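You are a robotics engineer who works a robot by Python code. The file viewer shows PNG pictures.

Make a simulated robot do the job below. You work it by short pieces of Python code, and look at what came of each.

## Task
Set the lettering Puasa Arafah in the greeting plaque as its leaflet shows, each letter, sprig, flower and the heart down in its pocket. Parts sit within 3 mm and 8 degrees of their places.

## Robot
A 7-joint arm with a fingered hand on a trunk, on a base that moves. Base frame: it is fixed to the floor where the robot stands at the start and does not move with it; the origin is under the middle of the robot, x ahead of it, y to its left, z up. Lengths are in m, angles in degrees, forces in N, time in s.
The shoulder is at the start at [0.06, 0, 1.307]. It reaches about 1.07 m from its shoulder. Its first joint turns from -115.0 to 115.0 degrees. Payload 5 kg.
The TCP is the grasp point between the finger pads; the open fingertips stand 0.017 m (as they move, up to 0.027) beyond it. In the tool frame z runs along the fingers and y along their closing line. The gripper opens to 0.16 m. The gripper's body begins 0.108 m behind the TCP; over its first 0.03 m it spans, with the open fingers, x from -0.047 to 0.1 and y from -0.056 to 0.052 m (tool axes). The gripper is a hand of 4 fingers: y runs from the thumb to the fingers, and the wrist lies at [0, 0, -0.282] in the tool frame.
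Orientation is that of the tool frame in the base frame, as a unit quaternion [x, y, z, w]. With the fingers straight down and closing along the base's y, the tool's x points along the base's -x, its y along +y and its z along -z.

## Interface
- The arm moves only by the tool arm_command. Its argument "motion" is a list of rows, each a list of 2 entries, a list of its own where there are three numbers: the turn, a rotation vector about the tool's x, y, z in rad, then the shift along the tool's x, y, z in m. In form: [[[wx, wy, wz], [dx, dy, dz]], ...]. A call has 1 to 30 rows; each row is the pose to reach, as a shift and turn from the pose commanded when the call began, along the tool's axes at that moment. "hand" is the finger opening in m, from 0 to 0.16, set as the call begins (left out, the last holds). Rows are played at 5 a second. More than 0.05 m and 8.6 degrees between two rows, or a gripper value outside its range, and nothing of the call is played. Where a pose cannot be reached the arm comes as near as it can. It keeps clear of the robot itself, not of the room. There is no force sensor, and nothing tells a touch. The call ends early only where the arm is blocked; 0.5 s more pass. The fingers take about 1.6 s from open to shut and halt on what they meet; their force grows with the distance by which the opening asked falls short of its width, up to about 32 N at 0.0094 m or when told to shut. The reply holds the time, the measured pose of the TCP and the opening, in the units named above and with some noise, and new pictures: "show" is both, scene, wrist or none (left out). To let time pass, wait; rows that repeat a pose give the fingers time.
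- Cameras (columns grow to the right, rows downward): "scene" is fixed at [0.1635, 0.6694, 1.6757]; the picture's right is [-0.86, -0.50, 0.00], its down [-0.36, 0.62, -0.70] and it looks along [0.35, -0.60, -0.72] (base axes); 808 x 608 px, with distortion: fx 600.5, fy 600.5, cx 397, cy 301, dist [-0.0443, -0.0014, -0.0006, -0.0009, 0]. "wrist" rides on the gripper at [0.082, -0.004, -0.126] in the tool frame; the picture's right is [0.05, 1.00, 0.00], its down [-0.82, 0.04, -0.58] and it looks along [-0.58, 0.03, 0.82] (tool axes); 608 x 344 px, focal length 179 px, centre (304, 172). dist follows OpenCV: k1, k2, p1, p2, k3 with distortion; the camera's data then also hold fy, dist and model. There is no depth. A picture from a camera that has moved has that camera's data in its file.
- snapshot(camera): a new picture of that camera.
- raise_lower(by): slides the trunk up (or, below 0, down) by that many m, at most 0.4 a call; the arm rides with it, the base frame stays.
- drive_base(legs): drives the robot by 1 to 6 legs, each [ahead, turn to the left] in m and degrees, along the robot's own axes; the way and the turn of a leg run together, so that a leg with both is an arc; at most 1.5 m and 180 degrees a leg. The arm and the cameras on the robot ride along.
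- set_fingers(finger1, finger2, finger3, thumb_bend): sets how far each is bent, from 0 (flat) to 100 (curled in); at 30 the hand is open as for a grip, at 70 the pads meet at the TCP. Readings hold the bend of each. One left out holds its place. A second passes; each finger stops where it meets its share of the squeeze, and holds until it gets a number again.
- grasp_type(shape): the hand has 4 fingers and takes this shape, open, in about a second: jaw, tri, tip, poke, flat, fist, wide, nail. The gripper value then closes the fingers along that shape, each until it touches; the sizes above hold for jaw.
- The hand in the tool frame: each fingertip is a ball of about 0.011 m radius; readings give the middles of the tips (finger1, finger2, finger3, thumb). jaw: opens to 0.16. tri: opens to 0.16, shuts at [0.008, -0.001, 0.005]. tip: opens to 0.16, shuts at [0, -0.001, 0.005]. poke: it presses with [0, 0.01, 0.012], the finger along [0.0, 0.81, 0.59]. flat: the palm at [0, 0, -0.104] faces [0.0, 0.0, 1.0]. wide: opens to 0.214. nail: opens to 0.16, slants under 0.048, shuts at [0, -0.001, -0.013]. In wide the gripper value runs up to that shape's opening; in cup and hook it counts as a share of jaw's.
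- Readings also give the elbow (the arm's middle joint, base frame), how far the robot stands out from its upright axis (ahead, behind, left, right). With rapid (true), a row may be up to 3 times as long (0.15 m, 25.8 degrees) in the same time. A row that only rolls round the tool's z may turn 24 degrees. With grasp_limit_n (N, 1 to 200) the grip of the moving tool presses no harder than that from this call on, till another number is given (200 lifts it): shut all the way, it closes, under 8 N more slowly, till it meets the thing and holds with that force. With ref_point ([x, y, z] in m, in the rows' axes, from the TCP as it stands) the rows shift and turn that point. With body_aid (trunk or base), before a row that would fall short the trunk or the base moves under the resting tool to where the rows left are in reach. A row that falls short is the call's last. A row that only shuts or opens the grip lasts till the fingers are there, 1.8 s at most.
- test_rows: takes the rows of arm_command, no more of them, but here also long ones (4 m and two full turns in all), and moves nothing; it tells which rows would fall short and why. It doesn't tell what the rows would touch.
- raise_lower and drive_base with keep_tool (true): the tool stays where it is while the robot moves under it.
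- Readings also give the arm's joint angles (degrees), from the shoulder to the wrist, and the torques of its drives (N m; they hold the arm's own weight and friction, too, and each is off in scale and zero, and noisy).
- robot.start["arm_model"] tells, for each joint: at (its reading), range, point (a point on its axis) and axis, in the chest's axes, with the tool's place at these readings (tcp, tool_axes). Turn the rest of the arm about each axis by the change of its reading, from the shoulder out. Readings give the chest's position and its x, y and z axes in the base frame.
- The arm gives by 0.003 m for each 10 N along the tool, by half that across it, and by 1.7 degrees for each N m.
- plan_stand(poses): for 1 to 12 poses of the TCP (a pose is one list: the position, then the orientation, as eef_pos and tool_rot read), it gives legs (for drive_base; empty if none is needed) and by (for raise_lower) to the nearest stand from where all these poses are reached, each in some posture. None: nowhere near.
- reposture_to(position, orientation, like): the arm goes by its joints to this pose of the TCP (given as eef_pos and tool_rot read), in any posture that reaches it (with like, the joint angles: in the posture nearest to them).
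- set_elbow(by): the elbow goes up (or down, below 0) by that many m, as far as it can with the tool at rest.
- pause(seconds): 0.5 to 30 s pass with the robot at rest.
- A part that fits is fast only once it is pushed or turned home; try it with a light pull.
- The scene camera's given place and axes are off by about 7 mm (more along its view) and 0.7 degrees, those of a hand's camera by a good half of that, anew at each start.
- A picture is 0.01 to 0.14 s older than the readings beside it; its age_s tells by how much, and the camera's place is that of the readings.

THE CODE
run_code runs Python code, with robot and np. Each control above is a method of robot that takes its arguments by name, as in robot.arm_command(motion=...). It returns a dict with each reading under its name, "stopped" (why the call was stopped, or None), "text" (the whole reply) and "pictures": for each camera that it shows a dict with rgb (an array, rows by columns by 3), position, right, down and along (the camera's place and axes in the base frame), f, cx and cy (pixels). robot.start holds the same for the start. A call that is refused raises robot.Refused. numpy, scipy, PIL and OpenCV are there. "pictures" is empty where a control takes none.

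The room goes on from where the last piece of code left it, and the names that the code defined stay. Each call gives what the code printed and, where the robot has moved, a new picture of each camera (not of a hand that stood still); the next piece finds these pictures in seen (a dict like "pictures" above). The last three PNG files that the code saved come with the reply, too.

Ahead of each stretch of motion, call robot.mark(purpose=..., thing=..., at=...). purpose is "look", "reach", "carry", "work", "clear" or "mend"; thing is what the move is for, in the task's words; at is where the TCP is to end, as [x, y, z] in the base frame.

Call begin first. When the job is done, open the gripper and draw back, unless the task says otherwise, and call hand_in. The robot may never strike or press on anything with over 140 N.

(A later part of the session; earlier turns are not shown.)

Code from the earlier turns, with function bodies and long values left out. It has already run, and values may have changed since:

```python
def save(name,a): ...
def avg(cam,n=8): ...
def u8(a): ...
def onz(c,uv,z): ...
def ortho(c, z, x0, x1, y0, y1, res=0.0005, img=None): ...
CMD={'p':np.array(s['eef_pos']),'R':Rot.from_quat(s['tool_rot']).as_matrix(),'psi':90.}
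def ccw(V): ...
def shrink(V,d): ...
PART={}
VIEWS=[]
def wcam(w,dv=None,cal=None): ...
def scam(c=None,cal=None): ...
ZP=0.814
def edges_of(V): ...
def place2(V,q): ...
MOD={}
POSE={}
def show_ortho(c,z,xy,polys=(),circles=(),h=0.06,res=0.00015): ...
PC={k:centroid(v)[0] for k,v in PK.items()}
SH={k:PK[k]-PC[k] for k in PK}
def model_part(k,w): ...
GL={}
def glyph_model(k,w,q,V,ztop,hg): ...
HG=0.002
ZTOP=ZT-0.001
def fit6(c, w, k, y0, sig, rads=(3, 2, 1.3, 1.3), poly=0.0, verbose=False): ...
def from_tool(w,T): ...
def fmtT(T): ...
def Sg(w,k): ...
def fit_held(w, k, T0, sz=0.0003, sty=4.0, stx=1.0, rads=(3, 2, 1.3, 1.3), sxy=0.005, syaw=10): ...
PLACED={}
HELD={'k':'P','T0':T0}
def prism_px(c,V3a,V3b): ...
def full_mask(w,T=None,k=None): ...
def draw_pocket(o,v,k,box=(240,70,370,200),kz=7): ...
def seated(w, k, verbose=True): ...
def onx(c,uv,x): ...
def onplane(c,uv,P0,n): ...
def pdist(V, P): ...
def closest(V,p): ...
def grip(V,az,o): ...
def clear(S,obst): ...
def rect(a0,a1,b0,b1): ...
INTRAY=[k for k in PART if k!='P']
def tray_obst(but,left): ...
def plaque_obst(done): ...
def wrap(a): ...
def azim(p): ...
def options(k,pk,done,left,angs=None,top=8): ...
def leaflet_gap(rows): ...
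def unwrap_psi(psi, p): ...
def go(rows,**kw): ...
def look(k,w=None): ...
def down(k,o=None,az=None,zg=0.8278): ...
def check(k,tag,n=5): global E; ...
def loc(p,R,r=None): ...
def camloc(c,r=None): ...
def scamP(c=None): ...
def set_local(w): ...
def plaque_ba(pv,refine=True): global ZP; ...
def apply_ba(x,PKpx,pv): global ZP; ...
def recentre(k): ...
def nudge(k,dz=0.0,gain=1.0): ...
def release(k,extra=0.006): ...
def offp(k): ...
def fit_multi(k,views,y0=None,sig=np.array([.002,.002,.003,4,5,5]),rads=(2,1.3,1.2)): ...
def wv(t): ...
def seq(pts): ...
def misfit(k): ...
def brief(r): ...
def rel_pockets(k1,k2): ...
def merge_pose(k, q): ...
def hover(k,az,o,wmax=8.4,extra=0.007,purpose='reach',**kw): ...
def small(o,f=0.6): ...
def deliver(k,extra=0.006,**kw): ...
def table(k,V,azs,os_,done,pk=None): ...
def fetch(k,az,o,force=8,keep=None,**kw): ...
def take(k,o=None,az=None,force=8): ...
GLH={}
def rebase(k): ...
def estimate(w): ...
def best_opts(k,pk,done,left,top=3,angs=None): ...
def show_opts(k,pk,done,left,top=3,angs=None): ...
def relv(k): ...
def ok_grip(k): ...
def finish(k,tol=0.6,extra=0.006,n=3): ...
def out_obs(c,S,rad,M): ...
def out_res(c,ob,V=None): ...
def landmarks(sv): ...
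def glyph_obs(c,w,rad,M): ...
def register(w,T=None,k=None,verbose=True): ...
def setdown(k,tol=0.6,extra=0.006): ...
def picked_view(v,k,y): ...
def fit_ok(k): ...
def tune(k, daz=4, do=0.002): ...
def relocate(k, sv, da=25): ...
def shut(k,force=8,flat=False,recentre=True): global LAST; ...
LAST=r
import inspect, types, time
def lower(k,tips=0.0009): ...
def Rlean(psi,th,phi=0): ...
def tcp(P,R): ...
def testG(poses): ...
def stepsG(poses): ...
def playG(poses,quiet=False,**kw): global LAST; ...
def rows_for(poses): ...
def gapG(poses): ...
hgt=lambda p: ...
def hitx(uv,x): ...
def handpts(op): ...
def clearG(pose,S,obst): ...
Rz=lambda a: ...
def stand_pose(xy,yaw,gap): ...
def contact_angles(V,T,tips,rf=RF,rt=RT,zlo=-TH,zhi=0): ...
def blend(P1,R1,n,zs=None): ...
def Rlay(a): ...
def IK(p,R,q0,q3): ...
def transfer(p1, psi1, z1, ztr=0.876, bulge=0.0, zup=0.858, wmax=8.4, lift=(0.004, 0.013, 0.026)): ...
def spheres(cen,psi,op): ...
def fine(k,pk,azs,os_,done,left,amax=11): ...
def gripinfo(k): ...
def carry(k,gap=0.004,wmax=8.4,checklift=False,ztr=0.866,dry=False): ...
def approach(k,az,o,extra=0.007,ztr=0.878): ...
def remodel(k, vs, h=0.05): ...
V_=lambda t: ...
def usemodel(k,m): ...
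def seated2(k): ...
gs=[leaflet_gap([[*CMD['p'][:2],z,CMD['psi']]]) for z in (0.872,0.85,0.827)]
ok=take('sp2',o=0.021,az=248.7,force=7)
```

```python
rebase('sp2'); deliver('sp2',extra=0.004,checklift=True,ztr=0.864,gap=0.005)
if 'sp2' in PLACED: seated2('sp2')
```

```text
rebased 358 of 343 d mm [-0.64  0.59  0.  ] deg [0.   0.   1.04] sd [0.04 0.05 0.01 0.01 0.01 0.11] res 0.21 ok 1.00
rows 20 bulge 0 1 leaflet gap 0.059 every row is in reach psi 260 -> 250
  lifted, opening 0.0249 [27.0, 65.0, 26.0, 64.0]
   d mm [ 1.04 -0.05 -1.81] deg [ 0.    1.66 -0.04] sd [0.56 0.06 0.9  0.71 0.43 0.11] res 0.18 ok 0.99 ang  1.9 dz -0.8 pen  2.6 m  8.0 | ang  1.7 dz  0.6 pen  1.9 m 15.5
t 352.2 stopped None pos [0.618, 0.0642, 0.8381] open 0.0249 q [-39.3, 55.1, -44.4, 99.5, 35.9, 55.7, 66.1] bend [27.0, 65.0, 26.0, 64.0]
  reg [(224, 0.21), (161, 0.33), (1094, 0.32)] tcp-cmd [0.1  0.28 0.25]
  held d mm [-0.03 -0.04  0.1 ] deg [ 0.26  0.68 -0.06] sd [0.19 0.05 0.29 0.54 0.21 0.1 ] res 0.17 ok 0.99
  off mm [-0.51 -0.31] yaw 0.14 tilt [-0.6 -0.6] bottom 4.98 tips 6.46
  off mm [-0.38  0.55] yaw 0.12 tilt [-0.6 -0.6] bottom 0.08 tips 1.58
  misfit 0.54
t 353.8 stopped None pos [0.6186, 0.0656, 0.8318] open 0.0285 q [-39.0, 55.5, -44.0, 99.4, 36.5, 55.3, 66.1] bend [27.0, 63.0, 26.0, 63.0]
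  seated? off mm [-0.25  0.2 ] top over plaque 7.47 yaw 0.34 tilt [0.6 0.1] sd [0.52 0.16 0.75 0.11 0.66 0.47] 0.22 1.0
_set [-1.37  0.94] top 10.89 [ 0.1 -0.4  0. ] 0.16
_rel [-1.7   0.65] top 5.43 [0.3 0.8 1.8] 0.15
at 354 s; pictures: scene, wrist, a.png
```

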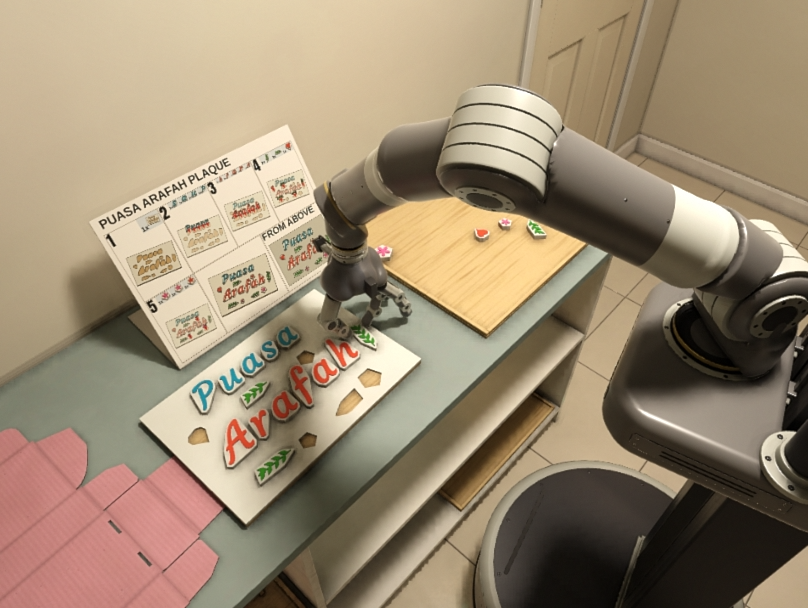

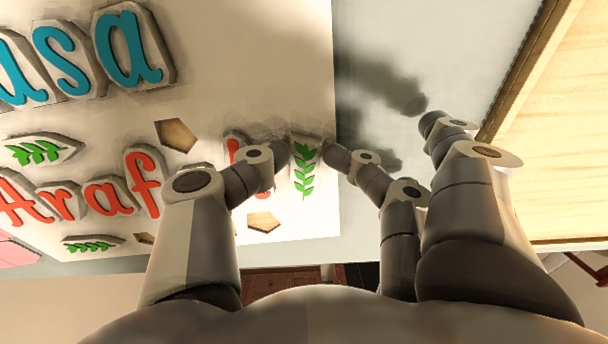

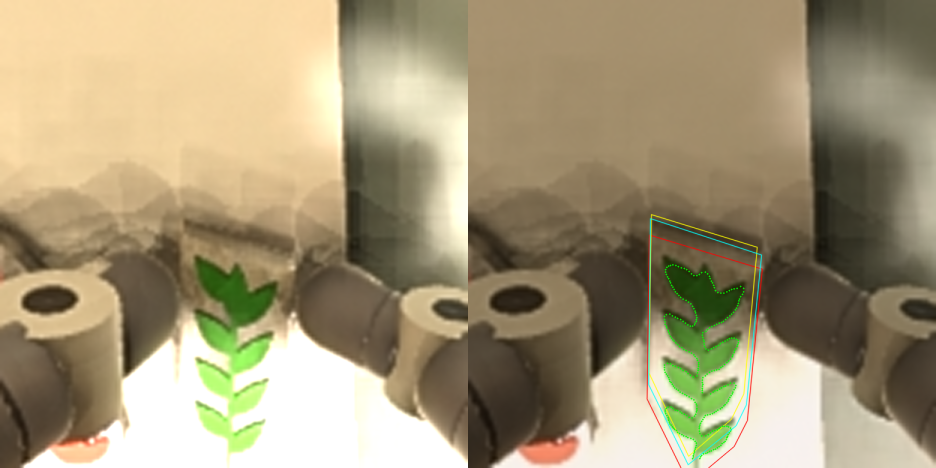

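```python
w=approach('heart',94,-0.001,extra=0.007)
fine('heart','heart',(92,94,96),np.arange(-0.003,0.0015,0.001),list(PLACED),INTRAY,amax=7)
```

```text
rows 16 leaflet gap 0.14 every row is in reach psi 249 -> 258
t 358.0 stopped None pos [0.5334, -0.3104, 0.8718] open 0.0408 q [1.6, 50.4, -43.1, 99.3, 29.4, 57.0, 21.3] bend [1.0, 60.0, 2.0, 60.0]
heart pose [  0.5356  -0.3117 158.5027] vs scene mm [ 1.  -1.3] clearance 0.54 res 0.19 0.1 n 7
  normals [ 132. -123.  -81.  -37.    6.   47.  104.] len [22.9 26.8  9.7  9.  17.7  9.9 11.9]
  grip ang 14.9 skew 5.1 w 31.3 m [4.8 0.8] open 39.6 clear (np.float64(0.006996028995132311), 'fls') spare (np.float64(0.002564422419795551), 'sp4')
fit ok False
sp2 off mm [0.03 0.17] top 7.8 yaw 0.34 tilt [-0.2  0.2] sd [0.07 0.04 0.09 0.12 0.68 0.29] [340, 334]
at 358 s; pictures: scene, wrist, a.png
```

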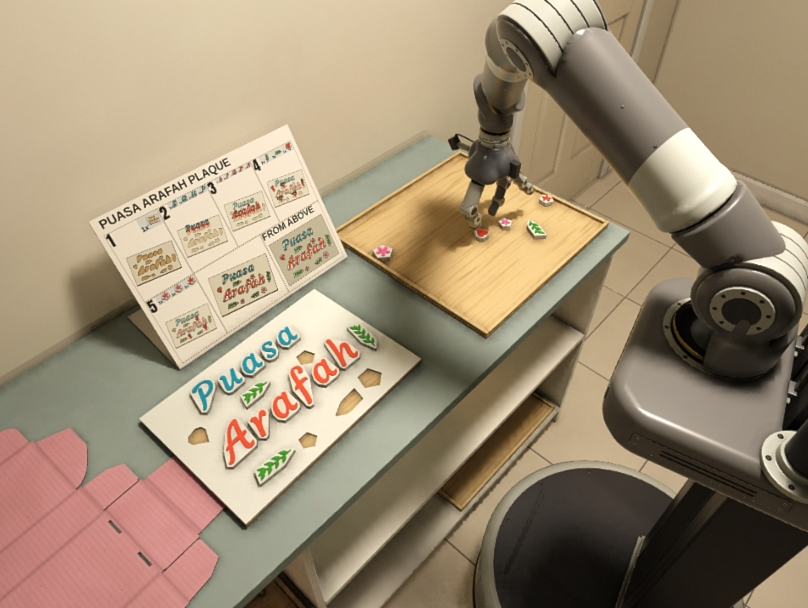

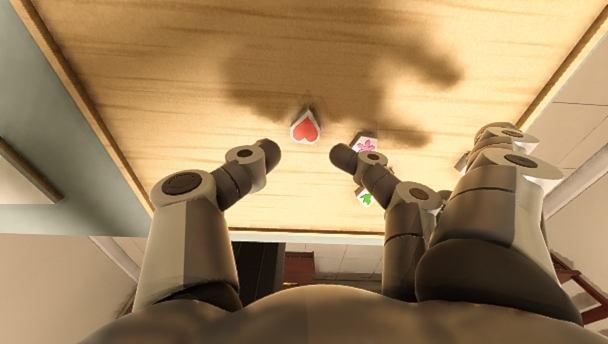

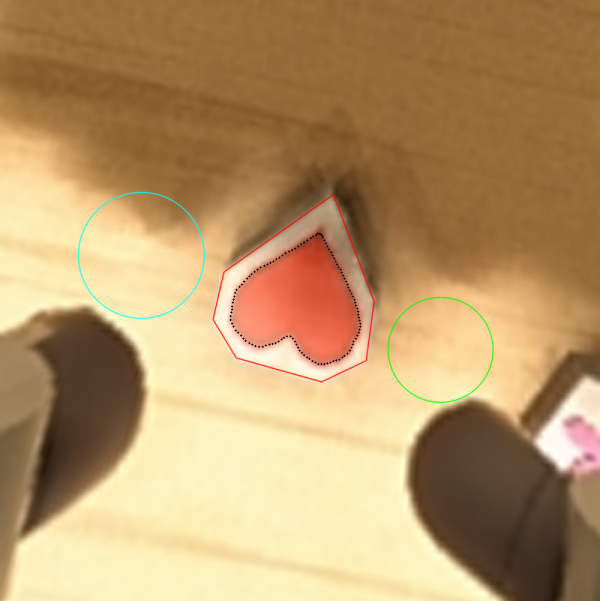

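```python
HOV=(MOD['heart'].copy(),GL['heart'],POSE['heart'].copy()); PART['heart']=POSE['heart'].copy()
RM=remodel('heart',[V_('a3_hover'),V_('a3_down'),V_('sp3_hover'),V_('heart_hover')],h=0.03) if False else None
ims=[]; RM=[]
for t in ('a3_hover','a3_down','sp3_hover','a4_fd_hover','heart_hover'):
    v=V_(t); W=model_part('heart',v); RM.append((MOD['heart'].copy(),glyph_model('heart',v,POSE['heart'],MOD['heart'],ZTOP,HG),POSE['heart'].copy()))
    ims.append(show_ortho(wcam(v),ZTOP,POSE['heart'][:2],[(W,(255,0,0)),(place2(SH['heart'],POSE['heart']),(0,0,255))],h=0.03,res=0.0002)[:299,:299])
save('a.png',np.hstack(ims)); t_,n_,L_=edges_of(ccw(SH['heart'])); print('pocket',np.degrees(np.arctan2(n_[:,1],n_[:,0])).round(0),(L_*1e3).round(1))
```

```text
heart pose [  0.5344  -0.3118 158.7917] vs scene mm [-1.1 -0.1] clearance 0.14 res 0.19 0.12 n 7
  normals [ 134. -123.  -85.  -35.    5.   46.   95.] len [25.4 26.9 10.1  9.7 17.7 10.  10.9]
heart pose [  0.5346  -0.3117 158.4115] vs scene mm [-1. -0.] clearance 0.11 res 0.24 0.09 n 7
  normals [ 134. -123.  -86.  -35.    6.   46.   95.] len [25.  26.8 10.4  9.7 17.6 10.  11.6]
heart pose [  0.5352  -0.3111 158.4415] vs scene mm [-0.4  0.6] clearance 0.29 res 0.31 0.16 n 7
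  normals [ 133. -123.  -84.  -39.    9.   43.   99.] len [25.  26.3 10.1 10.3 19.   7.4 12.3]
heart pose [  0.5347  -0.311  158.7589] vs scene mm [-0.8  0.7] clearance 0.43 res 0.2 0.16 n 7
  normals [ 132. -123.  -85.  -34.    6.   51.  109.] len [25.4 26.6 10.   9.6 19.3 10.3  9. ]
heart pose [  0.5356  -0.3117 158.5026] vs scene mm [-0.  0.] clearance 0.54 res 0.19 0.1 n 7
  normals [ 132. -123.  -81.  -37.    6.   47.  104.] len [22.9 26.8  9.7  9.  17.7  9.9 11.9]
pocket [  45.   95.  133. -124.  -85.  -35.    5.] [10.  10.3 26.5 27.1 10.3  9.8 18.1]
at 358 s; pictures: a.png
```

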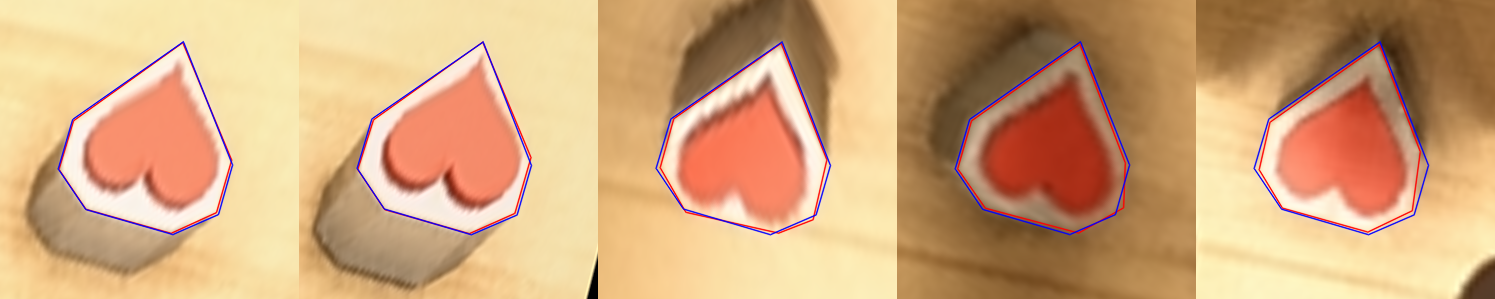

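```python
def margins(V,G):
    t_,n_,L_=edges_of(ccw(V)); return ((ccw(V)@n_.T).max(0)-(G[0]@n_.T).max(0))*1e3,n_
Vh=shrink(ccw(SH['heart']),0.00035)
for m in RM: print(margins(Vh,m[1])[0].round(1),len(m[1][0]))
for k in ('a3','sp3','h'): print(k,margins(MOD[k],GL[k])[0].round(1))
```

```text
[3.2 3.4 3.9 4.5 3.5 3.3 3.5] 128
[3.2 3.6 4.7 4.3 3.7 3.4 4.4] 62
[3.6 3.4 3.7 4.3 3.5 3.6 3.5] 130
[3.6 3.8 4.  4.3 3.9 3.7 4. ] 123
[3.5 3.4 3.2 3.7 3.4 3.3 3.6] 123
a3 [4.  3.7 2.8 3.6 3.3 3.5 3.2 3.2 3.6]
sp3 [4.6 4.1 3.6 5.3 4.1 4.6]
h [3.1 3.1 3.5 4.2 4.4 3.4 4.  3.3]
at 358 s; pictures: none, as the robot has not moved
```

```python
MOD['heart']=Vh; GL['heart']=RM[-1][1]; POSE['heart']=RM[-1][2].copy()
fine('heart','heart',(93,95,97),np.arange(-0.003,0.0015,0.001),list(PLACED),INTRAY,amax=7)
ok=take('heart',o=-0.0012,az=94.5,force=5); print(ok, LAST['eef_pos'],LAST['bend'])
if ok: gripinfo('heart')
```

```text
heart heart az 93 o-3 ang  4 w32 m4/3 psi 251>93 6fls 3P -1sp4 50
heart heart az 93 o-2 ang  4 w32 m5/2 psi 251>93 7fls 3P 0sp4 50
heart heart az 93 o-1 ang  4 w32 m4/1 psi 251>93 7fls 4P 1sp4 50
heart heart az 93 o+0 ang  4 w32 m3/0 psi 251>93 7fls 5P 2sp4 50
heart heart az 93 o+1 ang  3 w32 m2/0 psi 251>93 7fls 6P 3sp4 50
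heart heart az 95 o-3 ang  1 w32 m5/5 psi 253>95 7fls 2P 2sp4 50
heart heart az 95 o-2 ang  1 w32 m4/4 psi 253>95 7fls 2P 3sp4 50
heart heart az 95 o-1 ang  1 w32 m3/3 psi 253>95 7fls 3P 4sp4 50
heart heart az 95 o+0 ang  1 w32 m2/2 psi 253>95 7fls 4P 5sp4 50
heart heart az 95 o+1 ang  1 w32 m1/1 psi 253>95 8fls 5P 5sp4 50
heart heart az 97 o-3 ang  3 w32 m4/4 psi 255>97 7fls 1P 5sp4 50
heart heart az 97 o-2 ang  3 w32 m3/5 psi 255>97 7fls 2P 6sp4 50
heart heart az 97 o-1 ang  3 w32 m2/4 psi 255>97 8fls 2P 6sp4 50
heart heart az 97 o+0 ang  3 w32 m1/3 psi 255>97 8fls 3P 7sp4 50
heart heart az 97 o+1 ang  3 w32 m0/2 psi 255>97 8fls 4P 8sp4 50
  grip ang 1.4 w 32.5 m [3.2 2.5]
t 359.5 stopped None pos [0.5354, -0.31, 0.8265] open 0.0408 q [3.0, 55.4, -41.3, 98.2, 34.7, 53.9, 24.9] bend [1.0, 60.0, 2.0, 60.0]
  at grip in tool mm [ 0.73 -0.14  5.43] yaw 175.89 tilt(x,y) [ 0.05 -0.01] moved mm [0.3  0.54 0.03] 0.16 res 0.17 1.0
  pinch now: ang 2.0 skew 0.7 m [2.9 1.8], off-centre -0.2 mm
t 360.8 stopped None pos [0.5354, -0.3099, 0.8265] open 0.0302 q [3.0, 55.4, -41.3, 98.2, 34.7, 53.8, 24.9] bend [11.0, 64.0, 13.0, 62.0]
  shut: width 32.5 reads 0.0302 tips [0.0006, 0.024, 0.0064] [0.0001, -0.0282, 0.0045] 
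   d mm [-0.02 -0.93 -0.01] deg [-0.86 -0.81  0.08] sd [0.18 0.05 0.3  0.74 1.46 0.5 ] res 0.18 ok 1.00
True [0.5354, -0.3099, 0.8265] [11.0, 64.0, 13.0, 62.0]
d mm [ 0.07 -0.92 -0.15] deg [-2.01 -0.65 -0.25] sd [0.73 0.07 1.29 1.04 1.45 0.52] res 0.17 ok 1.00 
 ang  3.8 dz -2.0 pen  1.8 m  2.4 | ang  5.7 dz  1.7 pen  1.7 m  1.7
at 361 s; pictures: scene, wrist, b.png
```

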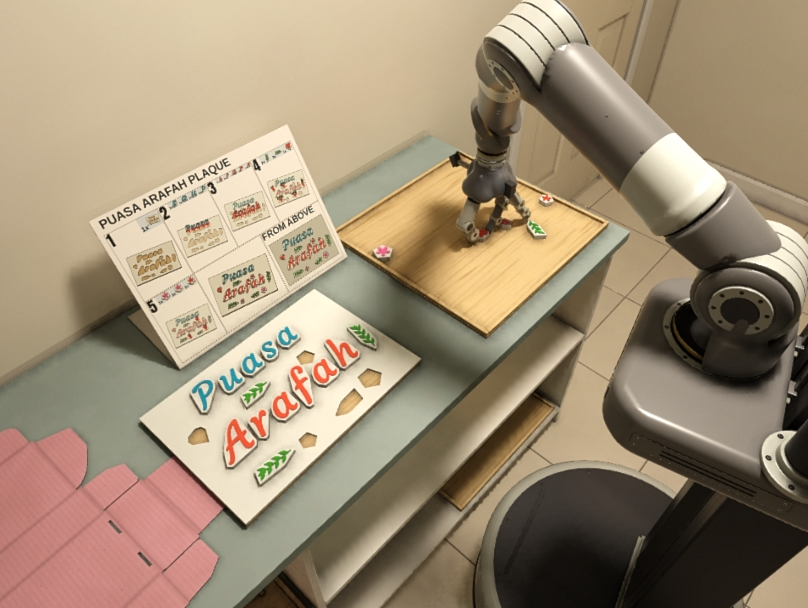

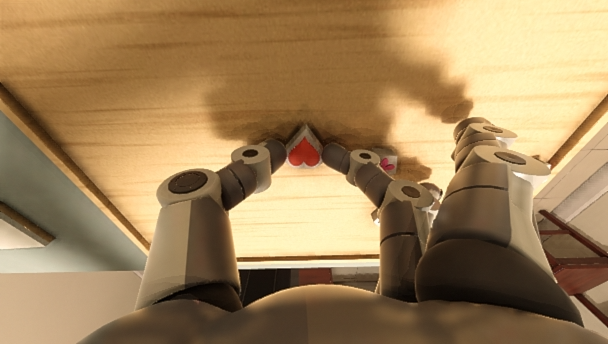

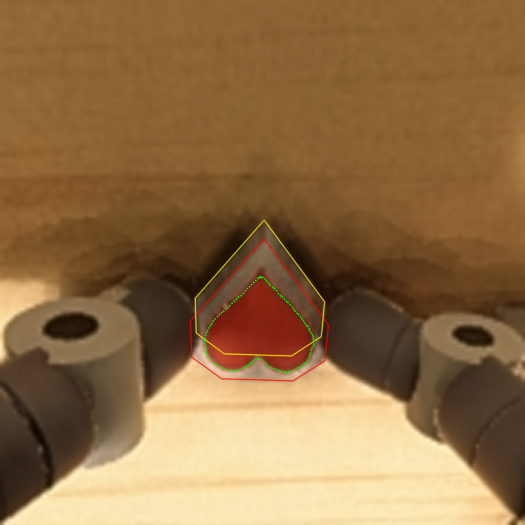

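```python
rebase('heart'); deliver('heart',extra=0.005,checklift=True,ztr=0.864)
if 'heart' in PLACED: seated2('heart')
```

```text
rebased 127 of 123 d mm [-0.05 -0.94 -0.  ] deg [-0.   -0.    0.34] sd [0.06 0.05 0.01 0.01 0.01 0.48] res 0.19 ok 1.00
rows 38 bulge 0 1 leaflet gap 0.062 every row is in reach psi 253 -> 454
  lifted, opening 0.0302 [22.0, 64.0, 16.0, 62.0]
   d mm [ 0.79  0.04 -1.25] deg [-1.03  2.91 -0.77] sd [0.74 0.07 1.31 0.95 1.33 0.55] res 0.21 ok 1.00 ang  5.0 dz -2.6 pen  1.9 m  3.3 | ang  3.8 dz  0.2 pen  1.8 m  2.2
t 369.2 stopped None pos [0.7154, 0.3925, 0.8373] open 0.0 q [-30.5, 74.6, 1.1, 37.6, -23.9, 80.1, -86.0] bend [21.0, 71.0, 20.0, 70.0]
Traceback (most recent call last):
  File "code145", line 1, in <module>
    rebase('heart'); deliver('heart',extra=0.005,checklift=True,ztr=0.864)
                     ~~~~~~~^^^^^^^^^^^^^^^^^^^^^^^^^^^^^^^^^^^^^^^^^^^^^^
  File "code56", line 10, in deliver
    o=carry(k,**kw); INTRAY.remove(k)
  File "code124", line 23, in carry
    r=play(rows); assert not r['stopped'] and abs(r['opening']-w0)<0.004,'lost'
                         ^^^^^^^^^^^^^^^^^^^^^^^^^^^^^^^^^^^^^^^^^^^^^^^
AssertionError: lost
at 369 s; pictures: scene, wrist
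```

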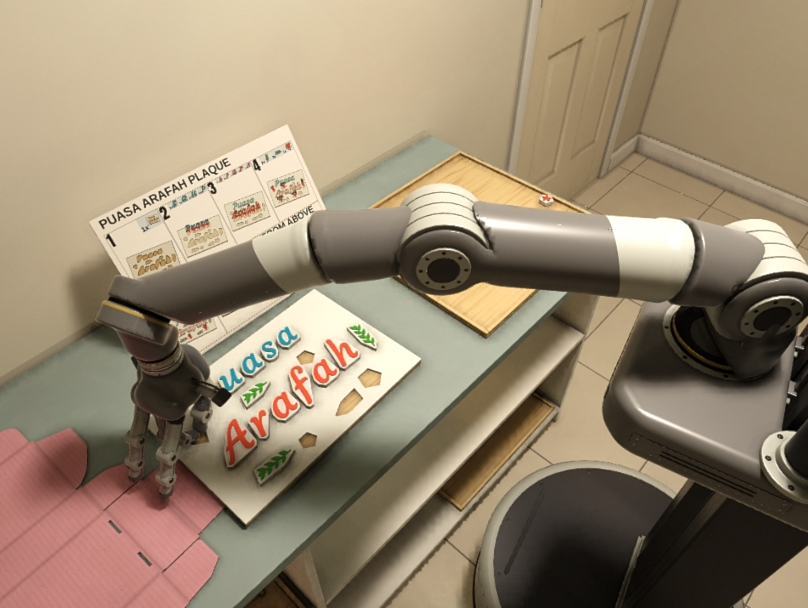

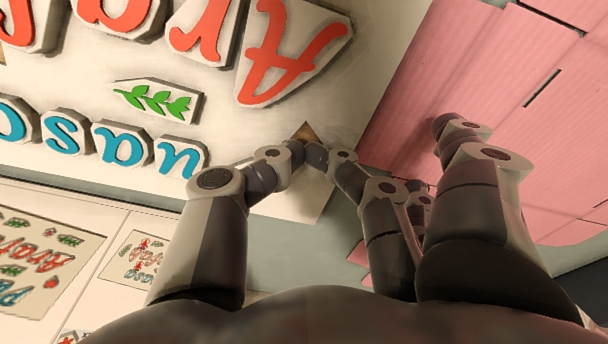

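```python
HEART=(MOD['heart'].copy(),GL['heart'])
left=[k for k in INTRAY if k!='heart']
fine('sp4','sp4',(169,172,175),(-0.003,0,0.003),list(PLACED),left,amax=7)
w=approach('sp4',172,0.0,extra=0.008)
sv=avg('scene',6); b=(0.38,0.85,-0.58,-0.05); save('b.png',u8(ortho(scam(sv),ZTOP,*b,0.0006)))
```

```text
sp4 sp4 az 172 o-3 ang  4 w26 m6/6 psi 46>172 15fls 12a4 26fls 50
sp4 sp4 az 172 o+0 ang  4 w26 m9/9 psi 46>172 18fls 12a4 27fls 50
sp4 sp4 az 172 o+3 ang  4 w26 m12/12 psi 46>172 20fls 11a4 27fls 50
sp4 sp4 az 175 o-3 ang  2 w26 m8/4 psi 49>175 17fls 12a4 28fls 50
sp4 sp4 az 175 o+0 ang  2 w26 m11/7 psi 49>175 19fls 12a4 29fls 50
sp4 sp4 az 175 o+3 ang  2 w26 m14/10 psi 49>175 22fls 11a4 29fls 50
rows 26 leaflet gap 0.135 every row is in reach psi 454 -> 407
t 376.2 stopped None pos [0.4391, -0.3877, 0.8715] open 0.0347 q [39.2, 39.0, -8.2, 104.4, -2.3, 43.0, -111.0] bend [2.0, 62.0, 2.0, 61.0]
sp4 pose [   0.4395   -0.3874 -124.9094] vs scene mm [ 1.4 -1.2] clearance 0.19 res 0.11 0.11 n 6
  normals [-113.   -7.   17.  135.  157.  174.] len [27.6 36.5 30.1 19.6  9.9 31.9]
  grip ang 4.0 skew 1.6 w 26.8 m [10.   8.4] open 34.4 clear (np.float64(0.015732794968272484), 'fls') spare (np.float64(-0.005396845873523162), 'heart')
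fit ok True
sp2 off mm [0.04 0.17] top 7.81 yaw 0.34 tilt [-0.3  0.3] sd [0.07 0.04 0.09 0.12 0.68 0.29] [340, 334]
at 376 s; pictures: scene, wrist, a.png, b.png
```

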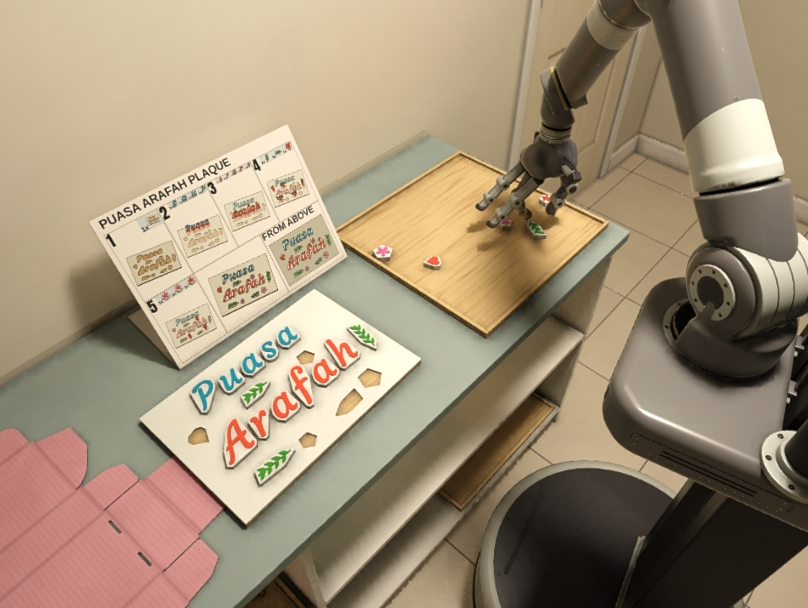

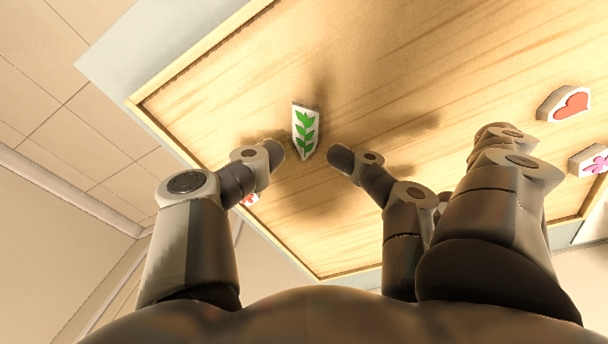

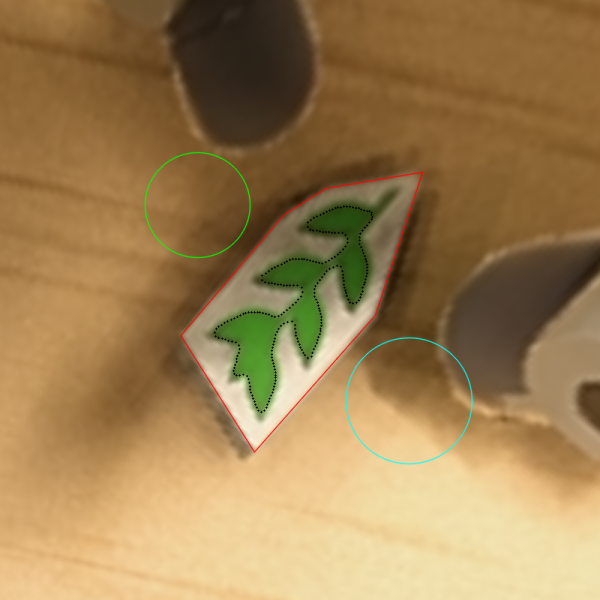

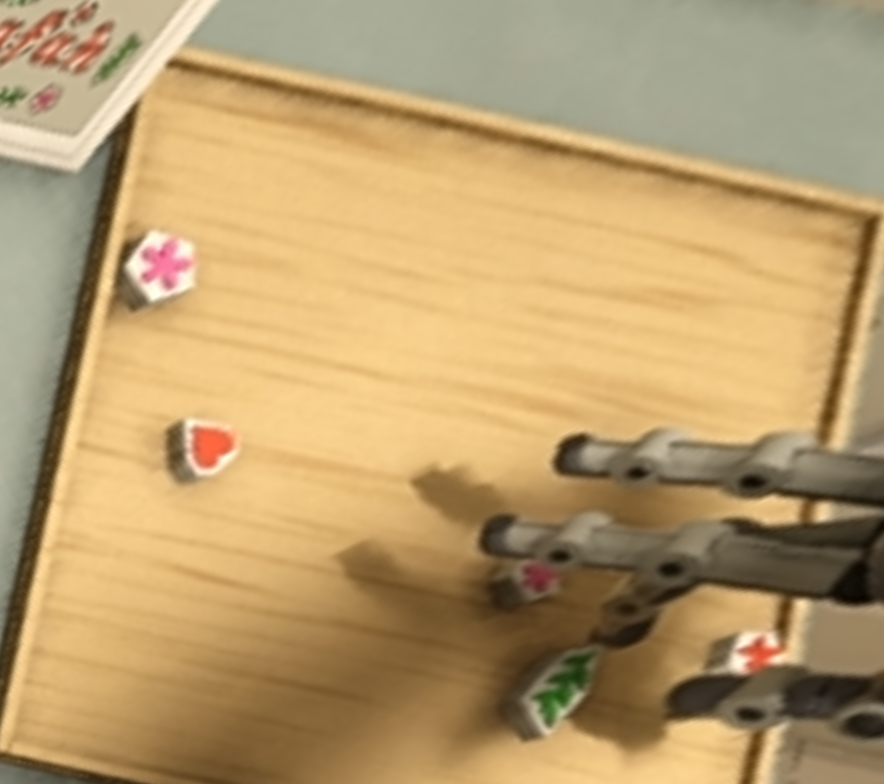

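```python
def refind(k,sv,xy0,a0s=range(-180,180,15)):
    cs=scam(sv); best=None
    for a0 in a0s:
        try: y,sd,e,fr=fit6(cs,sv,k,np.r_[xy0,ZTOP,a0,0,0],np.array([.01,.01,0.0001,20,.01,.01]),rads=(3,2,1.3))
        except Exception: continue
        if best is None or e/fr**3<best[0]: best=(e/fr**3,y,e,fr)
    q=best[1][[0,1,3]].copy(); q[2]=wrap(q[2]); print(k,q.round(4),round(best[2],2),round(best[3],2)); return q
qh=refind('heart',sv,[0.582,-0.173]); PART['heart']=qh.copy(); POSE['heart']=qh.copy()
imh=show_ortho(scam(sv),ZTOP,qh[:2],[(place2(MOD['heart'],qh),(0,0,255))],h=0.03,res=0.0002); save('c.png',imh)
print(margins(MOD['sp4'],GL['sp4'])[0].round(1))
ok=take('sp4',o=0.0,az=173.5,force=6); print(ok, LAST['eef_pos'],LAST['bend'])
if ok: gripinfo('sp4')
```

```text
heart [   0.5825   -0.1749 -144.5777] 0.18 0.99
[4.7 4.  4.2 4.6 3.9 4.6]
  grip ang 1.2 w 26.7 m [10.6  7.7]
t 377.5 stopped None pos [0.4403, -0.3873, 0.8282] open 0.0347 q [40.1, 44.0, -6.8, 103.7, -0.8, 37.9, -110.8] bend [2.0, 62.0, 2.0, 61.0]
  at grip in tool mm [ 0.38 -1.63  6.91] yaw 96.79 tilt(x,y) [-0.15  0.18] moved mm [-0.86  0.03 -0.13] 0.07 res 0.2 0.95
  pinch now: ang 1.8 skew 0.6 m [10.1  7.4], off-centre -1.5 mm
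t 378.8 stopped None pos [0.4402, -0.3874, 0.8278] open 0.0235 q [40.2, 44.0, -6.8, 103.7, -0.8, 37.9, -110.8] bend [11.0, 65.0, 12.0, 64.0]
  shut: width 26.7 reads 0.0235 tips [-0.0007, 0.0217, 0.0064] [0.0005, -0.0233, 0.0042] 
   d mm [-0.35  0.47 -0.02] deg [-0.23  0.49  0.27] sd [0.18 0.04 0.29 0.75 0.38 0.17] res 0.22 ok 0.94
True [0.4402, -0.3874, 0.8278] [11.0, 65.0, 12.0, 64.0]
d mm [-0.23  0.46 -0.25] deg [-0.75  0.68  0.28] sd [0.53 0.06 0.89 1.08 0.67 0.17] res 0.22 ok 0.94 
 ang  3.8 dz  0.1 pen  2.6 m  9.8 | ang 15.0 dz  2.7 pen  2.1 m  8.1
at 379 s; pictures: scene, wrist, c.png, b.png
```

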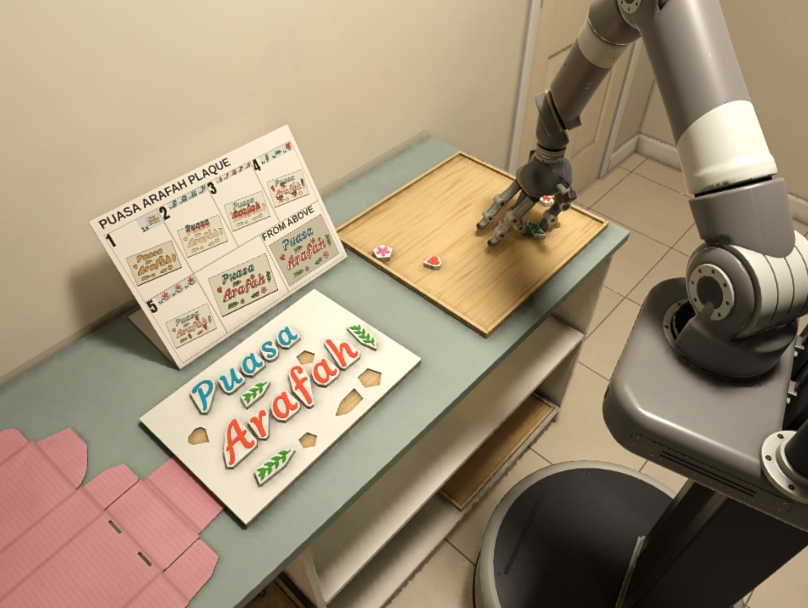

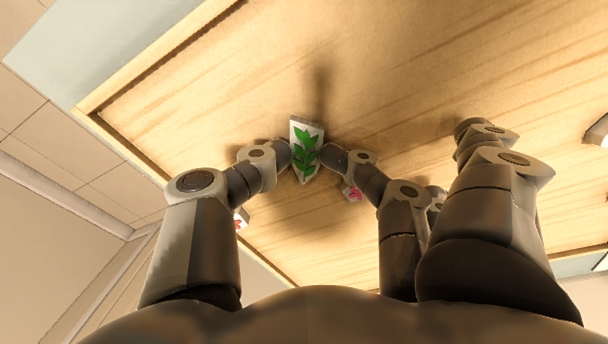

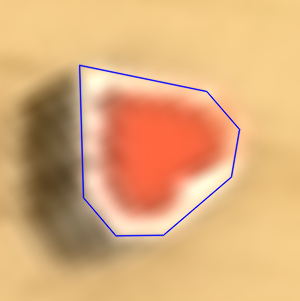

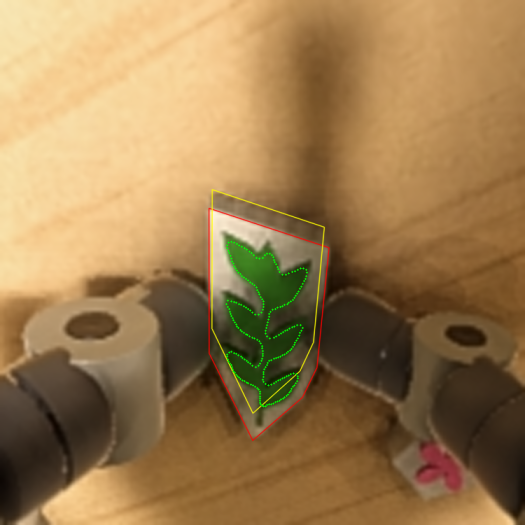

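```python
src=inspect.getsource(carry).replace("dry=False):","dry=False,b0=0.0):").replace("in ((0,1),(0.02,1)","in ((b0,1),(0.02,1)"); exec(src); CARRY_SRC=src
rebase('sp4'); deliver('sp4',extra=0.005,checklift=True,ztr=0.860,b0=-0.05)
if 'sp4' in PLACED: seated2('sp4')
```

```text
rebased 262 of 265 d mm [-0.36  0.46  0.  ] deg [-0.    0.    0.24] sd [0.05 0.04 0.01 0.01 0.01 0.17] res 0.22 ok 0.94
rows 28 bulge -0.05 1 leaflet gap 0.188 every row is in reach psi 409 -> 533
  lifted, opening 0.0234 [27.0, 65.0, 27.0, 64.0]
   d mm [-0.17  0.03  0.33] deg [ 1.17 -0.08  0.06] sd [0.53 0.06 0.9  1.07 0.69 0.17] res 0.21 ok 0.92 ang 10.4 dz  1.4 pen  2.5 m 10.1 | ang 13.8 dz  2.5 pen  2.0 m  8.3
t 385.3 stopped None pos [0.5395, 0.2066, 0.837] open 0.0002 q [-7.3, 42.6, 19.9, 107.7, -35.0, 39.3, -140.2] bend [27.0, 71.0, 27.0, 70.0]
Traceback (most recent call last):
  File "code148", line 2, in <module>
    rebase('sp4'); deliver('sp4',extra=0.005,checklift=True,ztr=0.860,b0=-0.05)
                   ~~~~~~~^^^^^^^^^^^^^^^^^^^^^^^^^^^^^^^^^^^^^^^^^^^^^^^^^^^^^
  File "code56", line 10, in deliver
    o=carry(k,**kw); INTRAY.remove(k)
AssertionError: lost
at 385 s; pictures: scene, wrist
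```

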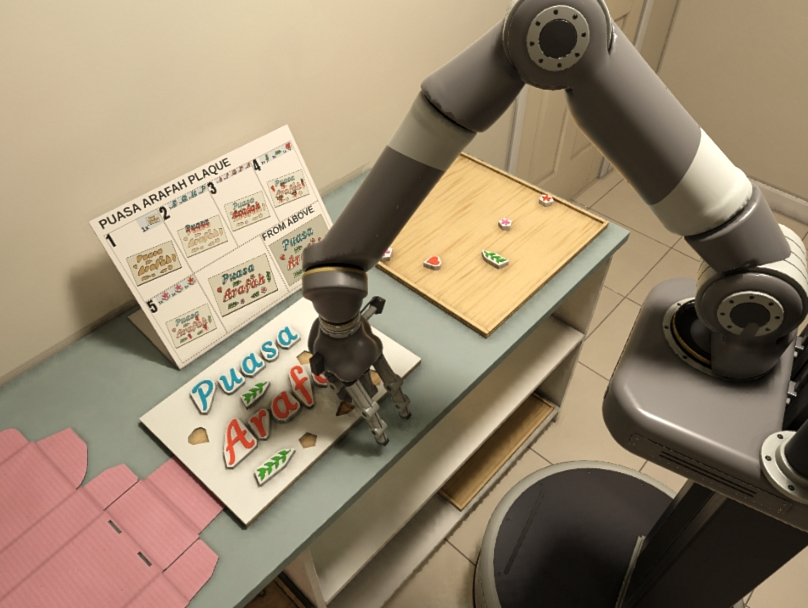

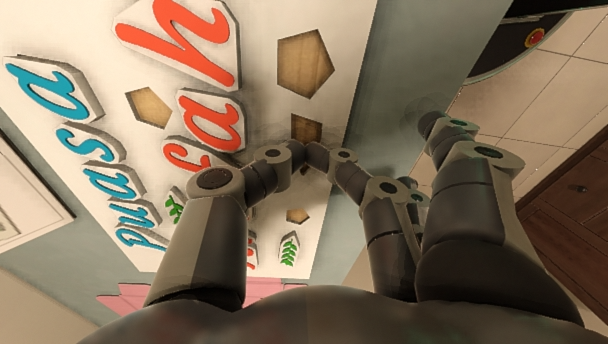

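```python
sv=avg('scene',8); xy0=onz(scam(sv),np.array([495.,258.]),ZTOP)[:2]; SP4=(MOD['sp4'].copy(),GL['sp4'])
q=refind('sp4',sv,xy0,range(-140,-60,8)); PART['sp4']=q.copy(); POSE['sp4']=q.copy()
save('c.png',show_ortho(scam(sv),ZTOP,q[:2],[(place2(MOD['sp4'],q),(0,0,255))],h=0.05,res=0.0002))
print(relocate('fls',sv),relocate('flr',sv))
fine('sp4','sp4',(173.5,),(-0.003,0,0.003),list(PLACED),INTRAY,amax=7)
robot_mark_purpose='mend'
w=fetch('sp4',173.5,0.001,extra=0.008,ztr=0.876,purpose='mend'); print(fit_ok('sp4'),margins(MOD['sp4'],GL['sp4'])[0].round(1))
```

```text
sp4 [  0.4759  -0.2498 -95.6029] 0.16 0.92
(array([ 0.50424514, -0.37242571, -8.        ]), 0.9997792840003967) (array([   0.45699679,   -0.50390682, -136.        ]), 0.9998641610145569)
sp4 sp4 az 173.5 o-3 ang  1 w27 m8/5 psi 77>173 50 12a4 27heart 50
sp4 sp4 az 173.5 o+0 ang  1 w27 m11/8 psi 77>173 50 11a4 30heart 50
sp4 sp4 az 173.5 o+3 ang  1 w27 m14/11 psi 77>173 50 11a4 33heart 50
rows 18 leaflet gap 0.218 every row is in reach psi 533 -> 438
t 389.7 stopped None pos [0.4757, -0.2488, 0.8711] open 0.0353 q [30.3, 33.4, -0.8, 115.1, -8.3, 36.6, -119.3] bend [2.0, 62.0, 2.0, 61.0]
sp4 pose [  0.4766  -0.251  -96.2922] vs scene mm [ 0.7 -1.2] clearance 0.33 res 0.1 0.08 n 6
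  normals [-113.   -6.   16.  135.  153.  174.] len [27.4 36.7 29.6 18.3 10.  32.6]
  grip ang 1.3 skew 0.5 w 26.3 m [12.4  9.1] open 34.4 clear (0.05, '') spare (np.float64(0.02901560575107568), 'heart')
True [4.6 3.7 3.9 4.5 3.8 4.4]
at 390 s; pictures: scene, wrist, c.png, a.png
```

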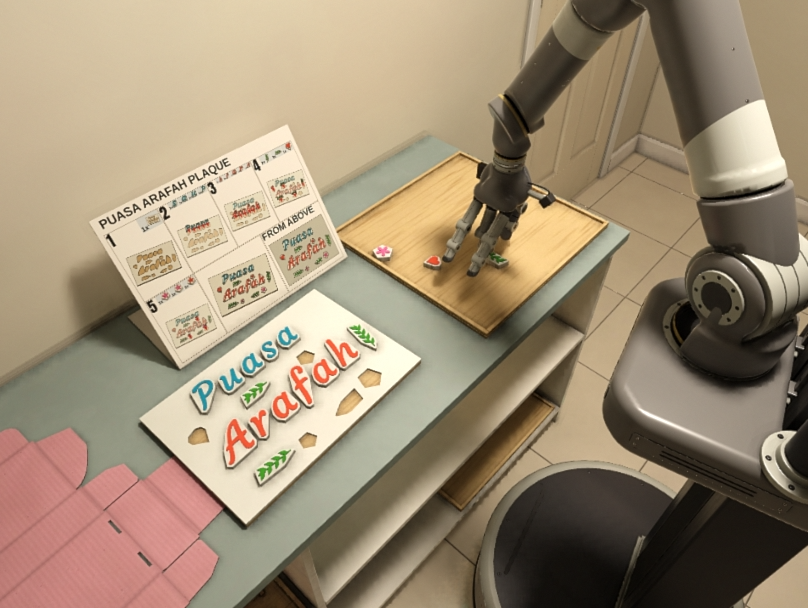

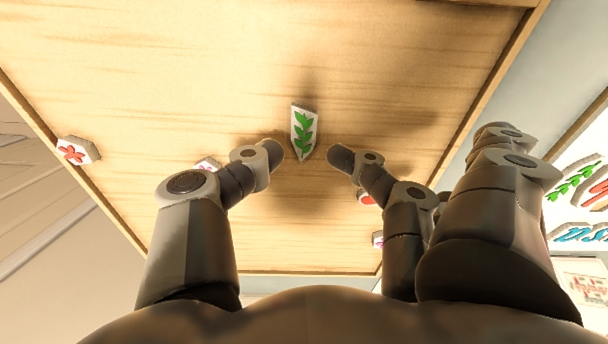

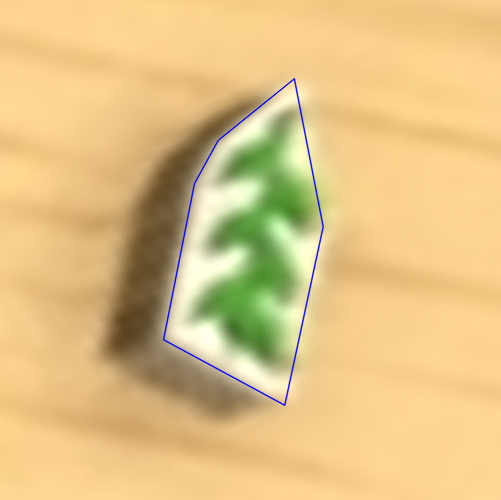

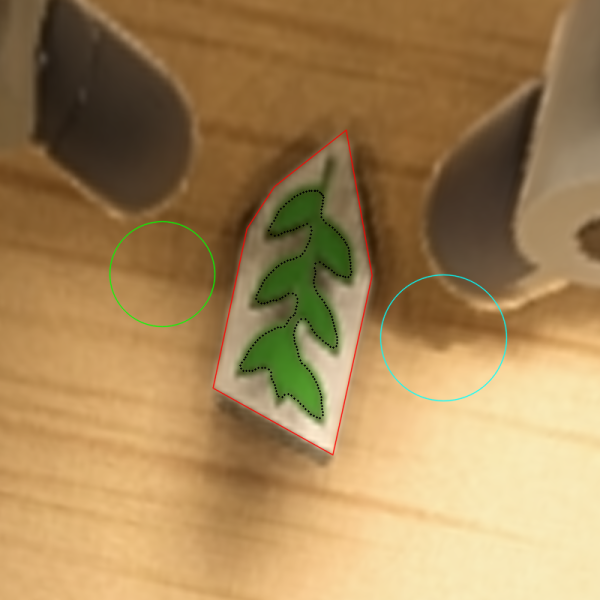

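```python
down.__defaults__=(None,None,0.8266)
ok=take('sp4',o=0.001,az=174,force=6); print(ok, LAST['eef_pos'],LAST['bend'])
if ok: gripinfo('sp4')
```

```text
grip ang 0.4 w 26.3 m [12.7  8.9]
t 391.2 stopped None pos [0.4763, -0.2514, 0.8268] open 0.0354 q [30.7, 39.1, -0.4, 114.3, -7.2, 30.8, -117.5] bend [2.0, 62.0, 2.0, 61.0]
  at grip in tool mm [-0.62 -0.18  5.61] yaw 95.55 tilt(x,y) [0.05 0.1 ] moved mm [ 0.24 -0.22 -0.01] -0.08 res 0.21 0.94
  pinch now: ang 0.8 skew 0.3 m [12.5  8.3], off-centre 0.1 mm
t 392.3 stopped None pos [0.4763, -0.2514, 0.8268] open 0.0244 q [30.5, 39.0, -0.6, 114.4, -7.1, 30.8, -117.0] bend [6.0, 65.0, 6.0, 64.0]
  shut: width 26.3 reads 0.0244 tips [0.0002, 0.0226, 0.0073] [0.0004, -0.0239, 0.0042] 
   d mm [-0.13  0.4   0.  ] deg [-0.53  0.23 -0.47] sd [0.18 0.04 0.29 0.74 0.37 0.16] res 0.22 ok 0.94
True [0.4763, -0.2514, 0.8268] [6.0, 65.0, 6.0, 64.0]
d mm [-0.31  0.41  0.3 ] deg [-1.59  0.12 -0.5 ] sd [0.54 0.05 0.91 1.08 0.67 0.17] res 0.21 ok 0.94 
 ang  4.4 dz -2.0 pen  1.4 m 12.8 | ang  7.8 dz  2.3 pen  1.5 m  9.3
at 392 s; pictures: scene, wrist, b.png
```

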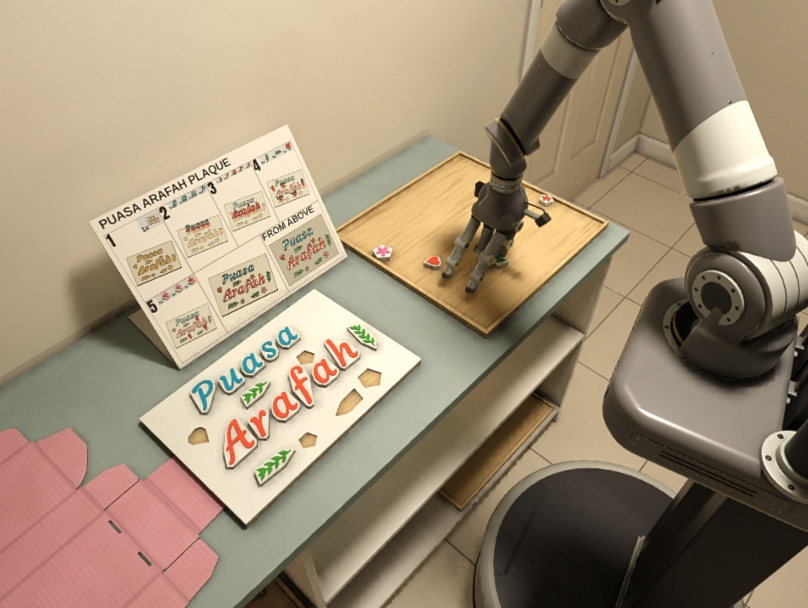

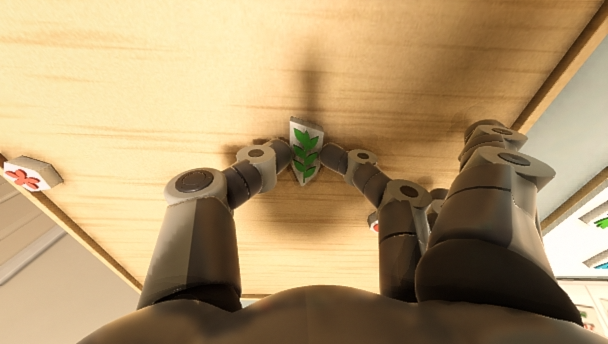

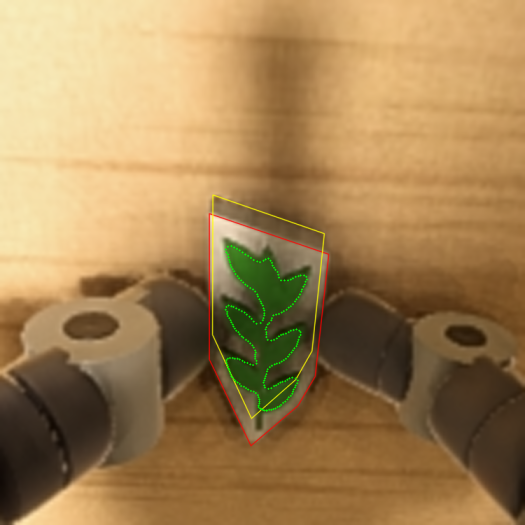

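```python
rebase('sp4'); deliver('sp4',extra=0.005,checklift=False,ztr=0.860,b0=-0.035)
if 'sp4' in PLACED: seated2('sp4')
```

```text
rebased 265 of 252 d mm [-0.14  0.4   0.  ] deg [-0.    0.   -0.45] sd [0.05 0.04 0.01 0.01 0.01 0.16] res 0.22 ok 0.94
rows 27 bulge -0.035 1 leaflet gap 0.193 every row is in reach psi 438 -> 534
t 398.0 stopped None pos [0.5391, 0.2081, 0.8366] open 0.0244 q [-7.6, 42.7, 19.4, 107.8, -34.2, 38.9, -141.4] bend [24.0, 65.0, 26.0, 64.0]
  reg [(292, 0.21), (194, 0.1), (1167, 0.34)] tcp-cmd [ 0.6   0.52 -0.42]
  held d mm [-0.04 -0.01 -0.07] deg [-0.78  0.1   0.08] sd [0.17 0.04 0.28 0.68 0.34 0.14] res 0.16 ok 0.99
  off mm [-0.24  0.04] yaw -0.08 tilt [-0.4  0.7] bottom 4.6 tips 5.14
  off mm [-0.25 -0.08] yaw -0.07 tilt [-0.2  0.8] bottom 0.88 tips 1.4
  misfit 0.27
t 400.0 stopped None pos [0.5383, 0.2067, 0.8318] open 0.0303 q [-7.7, 43.1, 19.2, 107.8, -34.3, 38.4, -141.0] bend [24.0, 63.0, 26.0, 62.0]
  seated? off mm [-0.37 -0.96] top over plaque 9.08 yaw 0.97 tilt [-0.8  2.8] sd [0.04 0.47 0.83 0.14 0.62 0.91] 0.2 0.99
_set [-0.09 -0.5 ] top 13.67 [-0.1 -0.6  1.9] 0.15
_rel [-0.35 -0.6 ] top 8.55 [ 0.9 -0.1  1.1] 0.16
at 400 s; pictures: scene, wrist, a.png
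```

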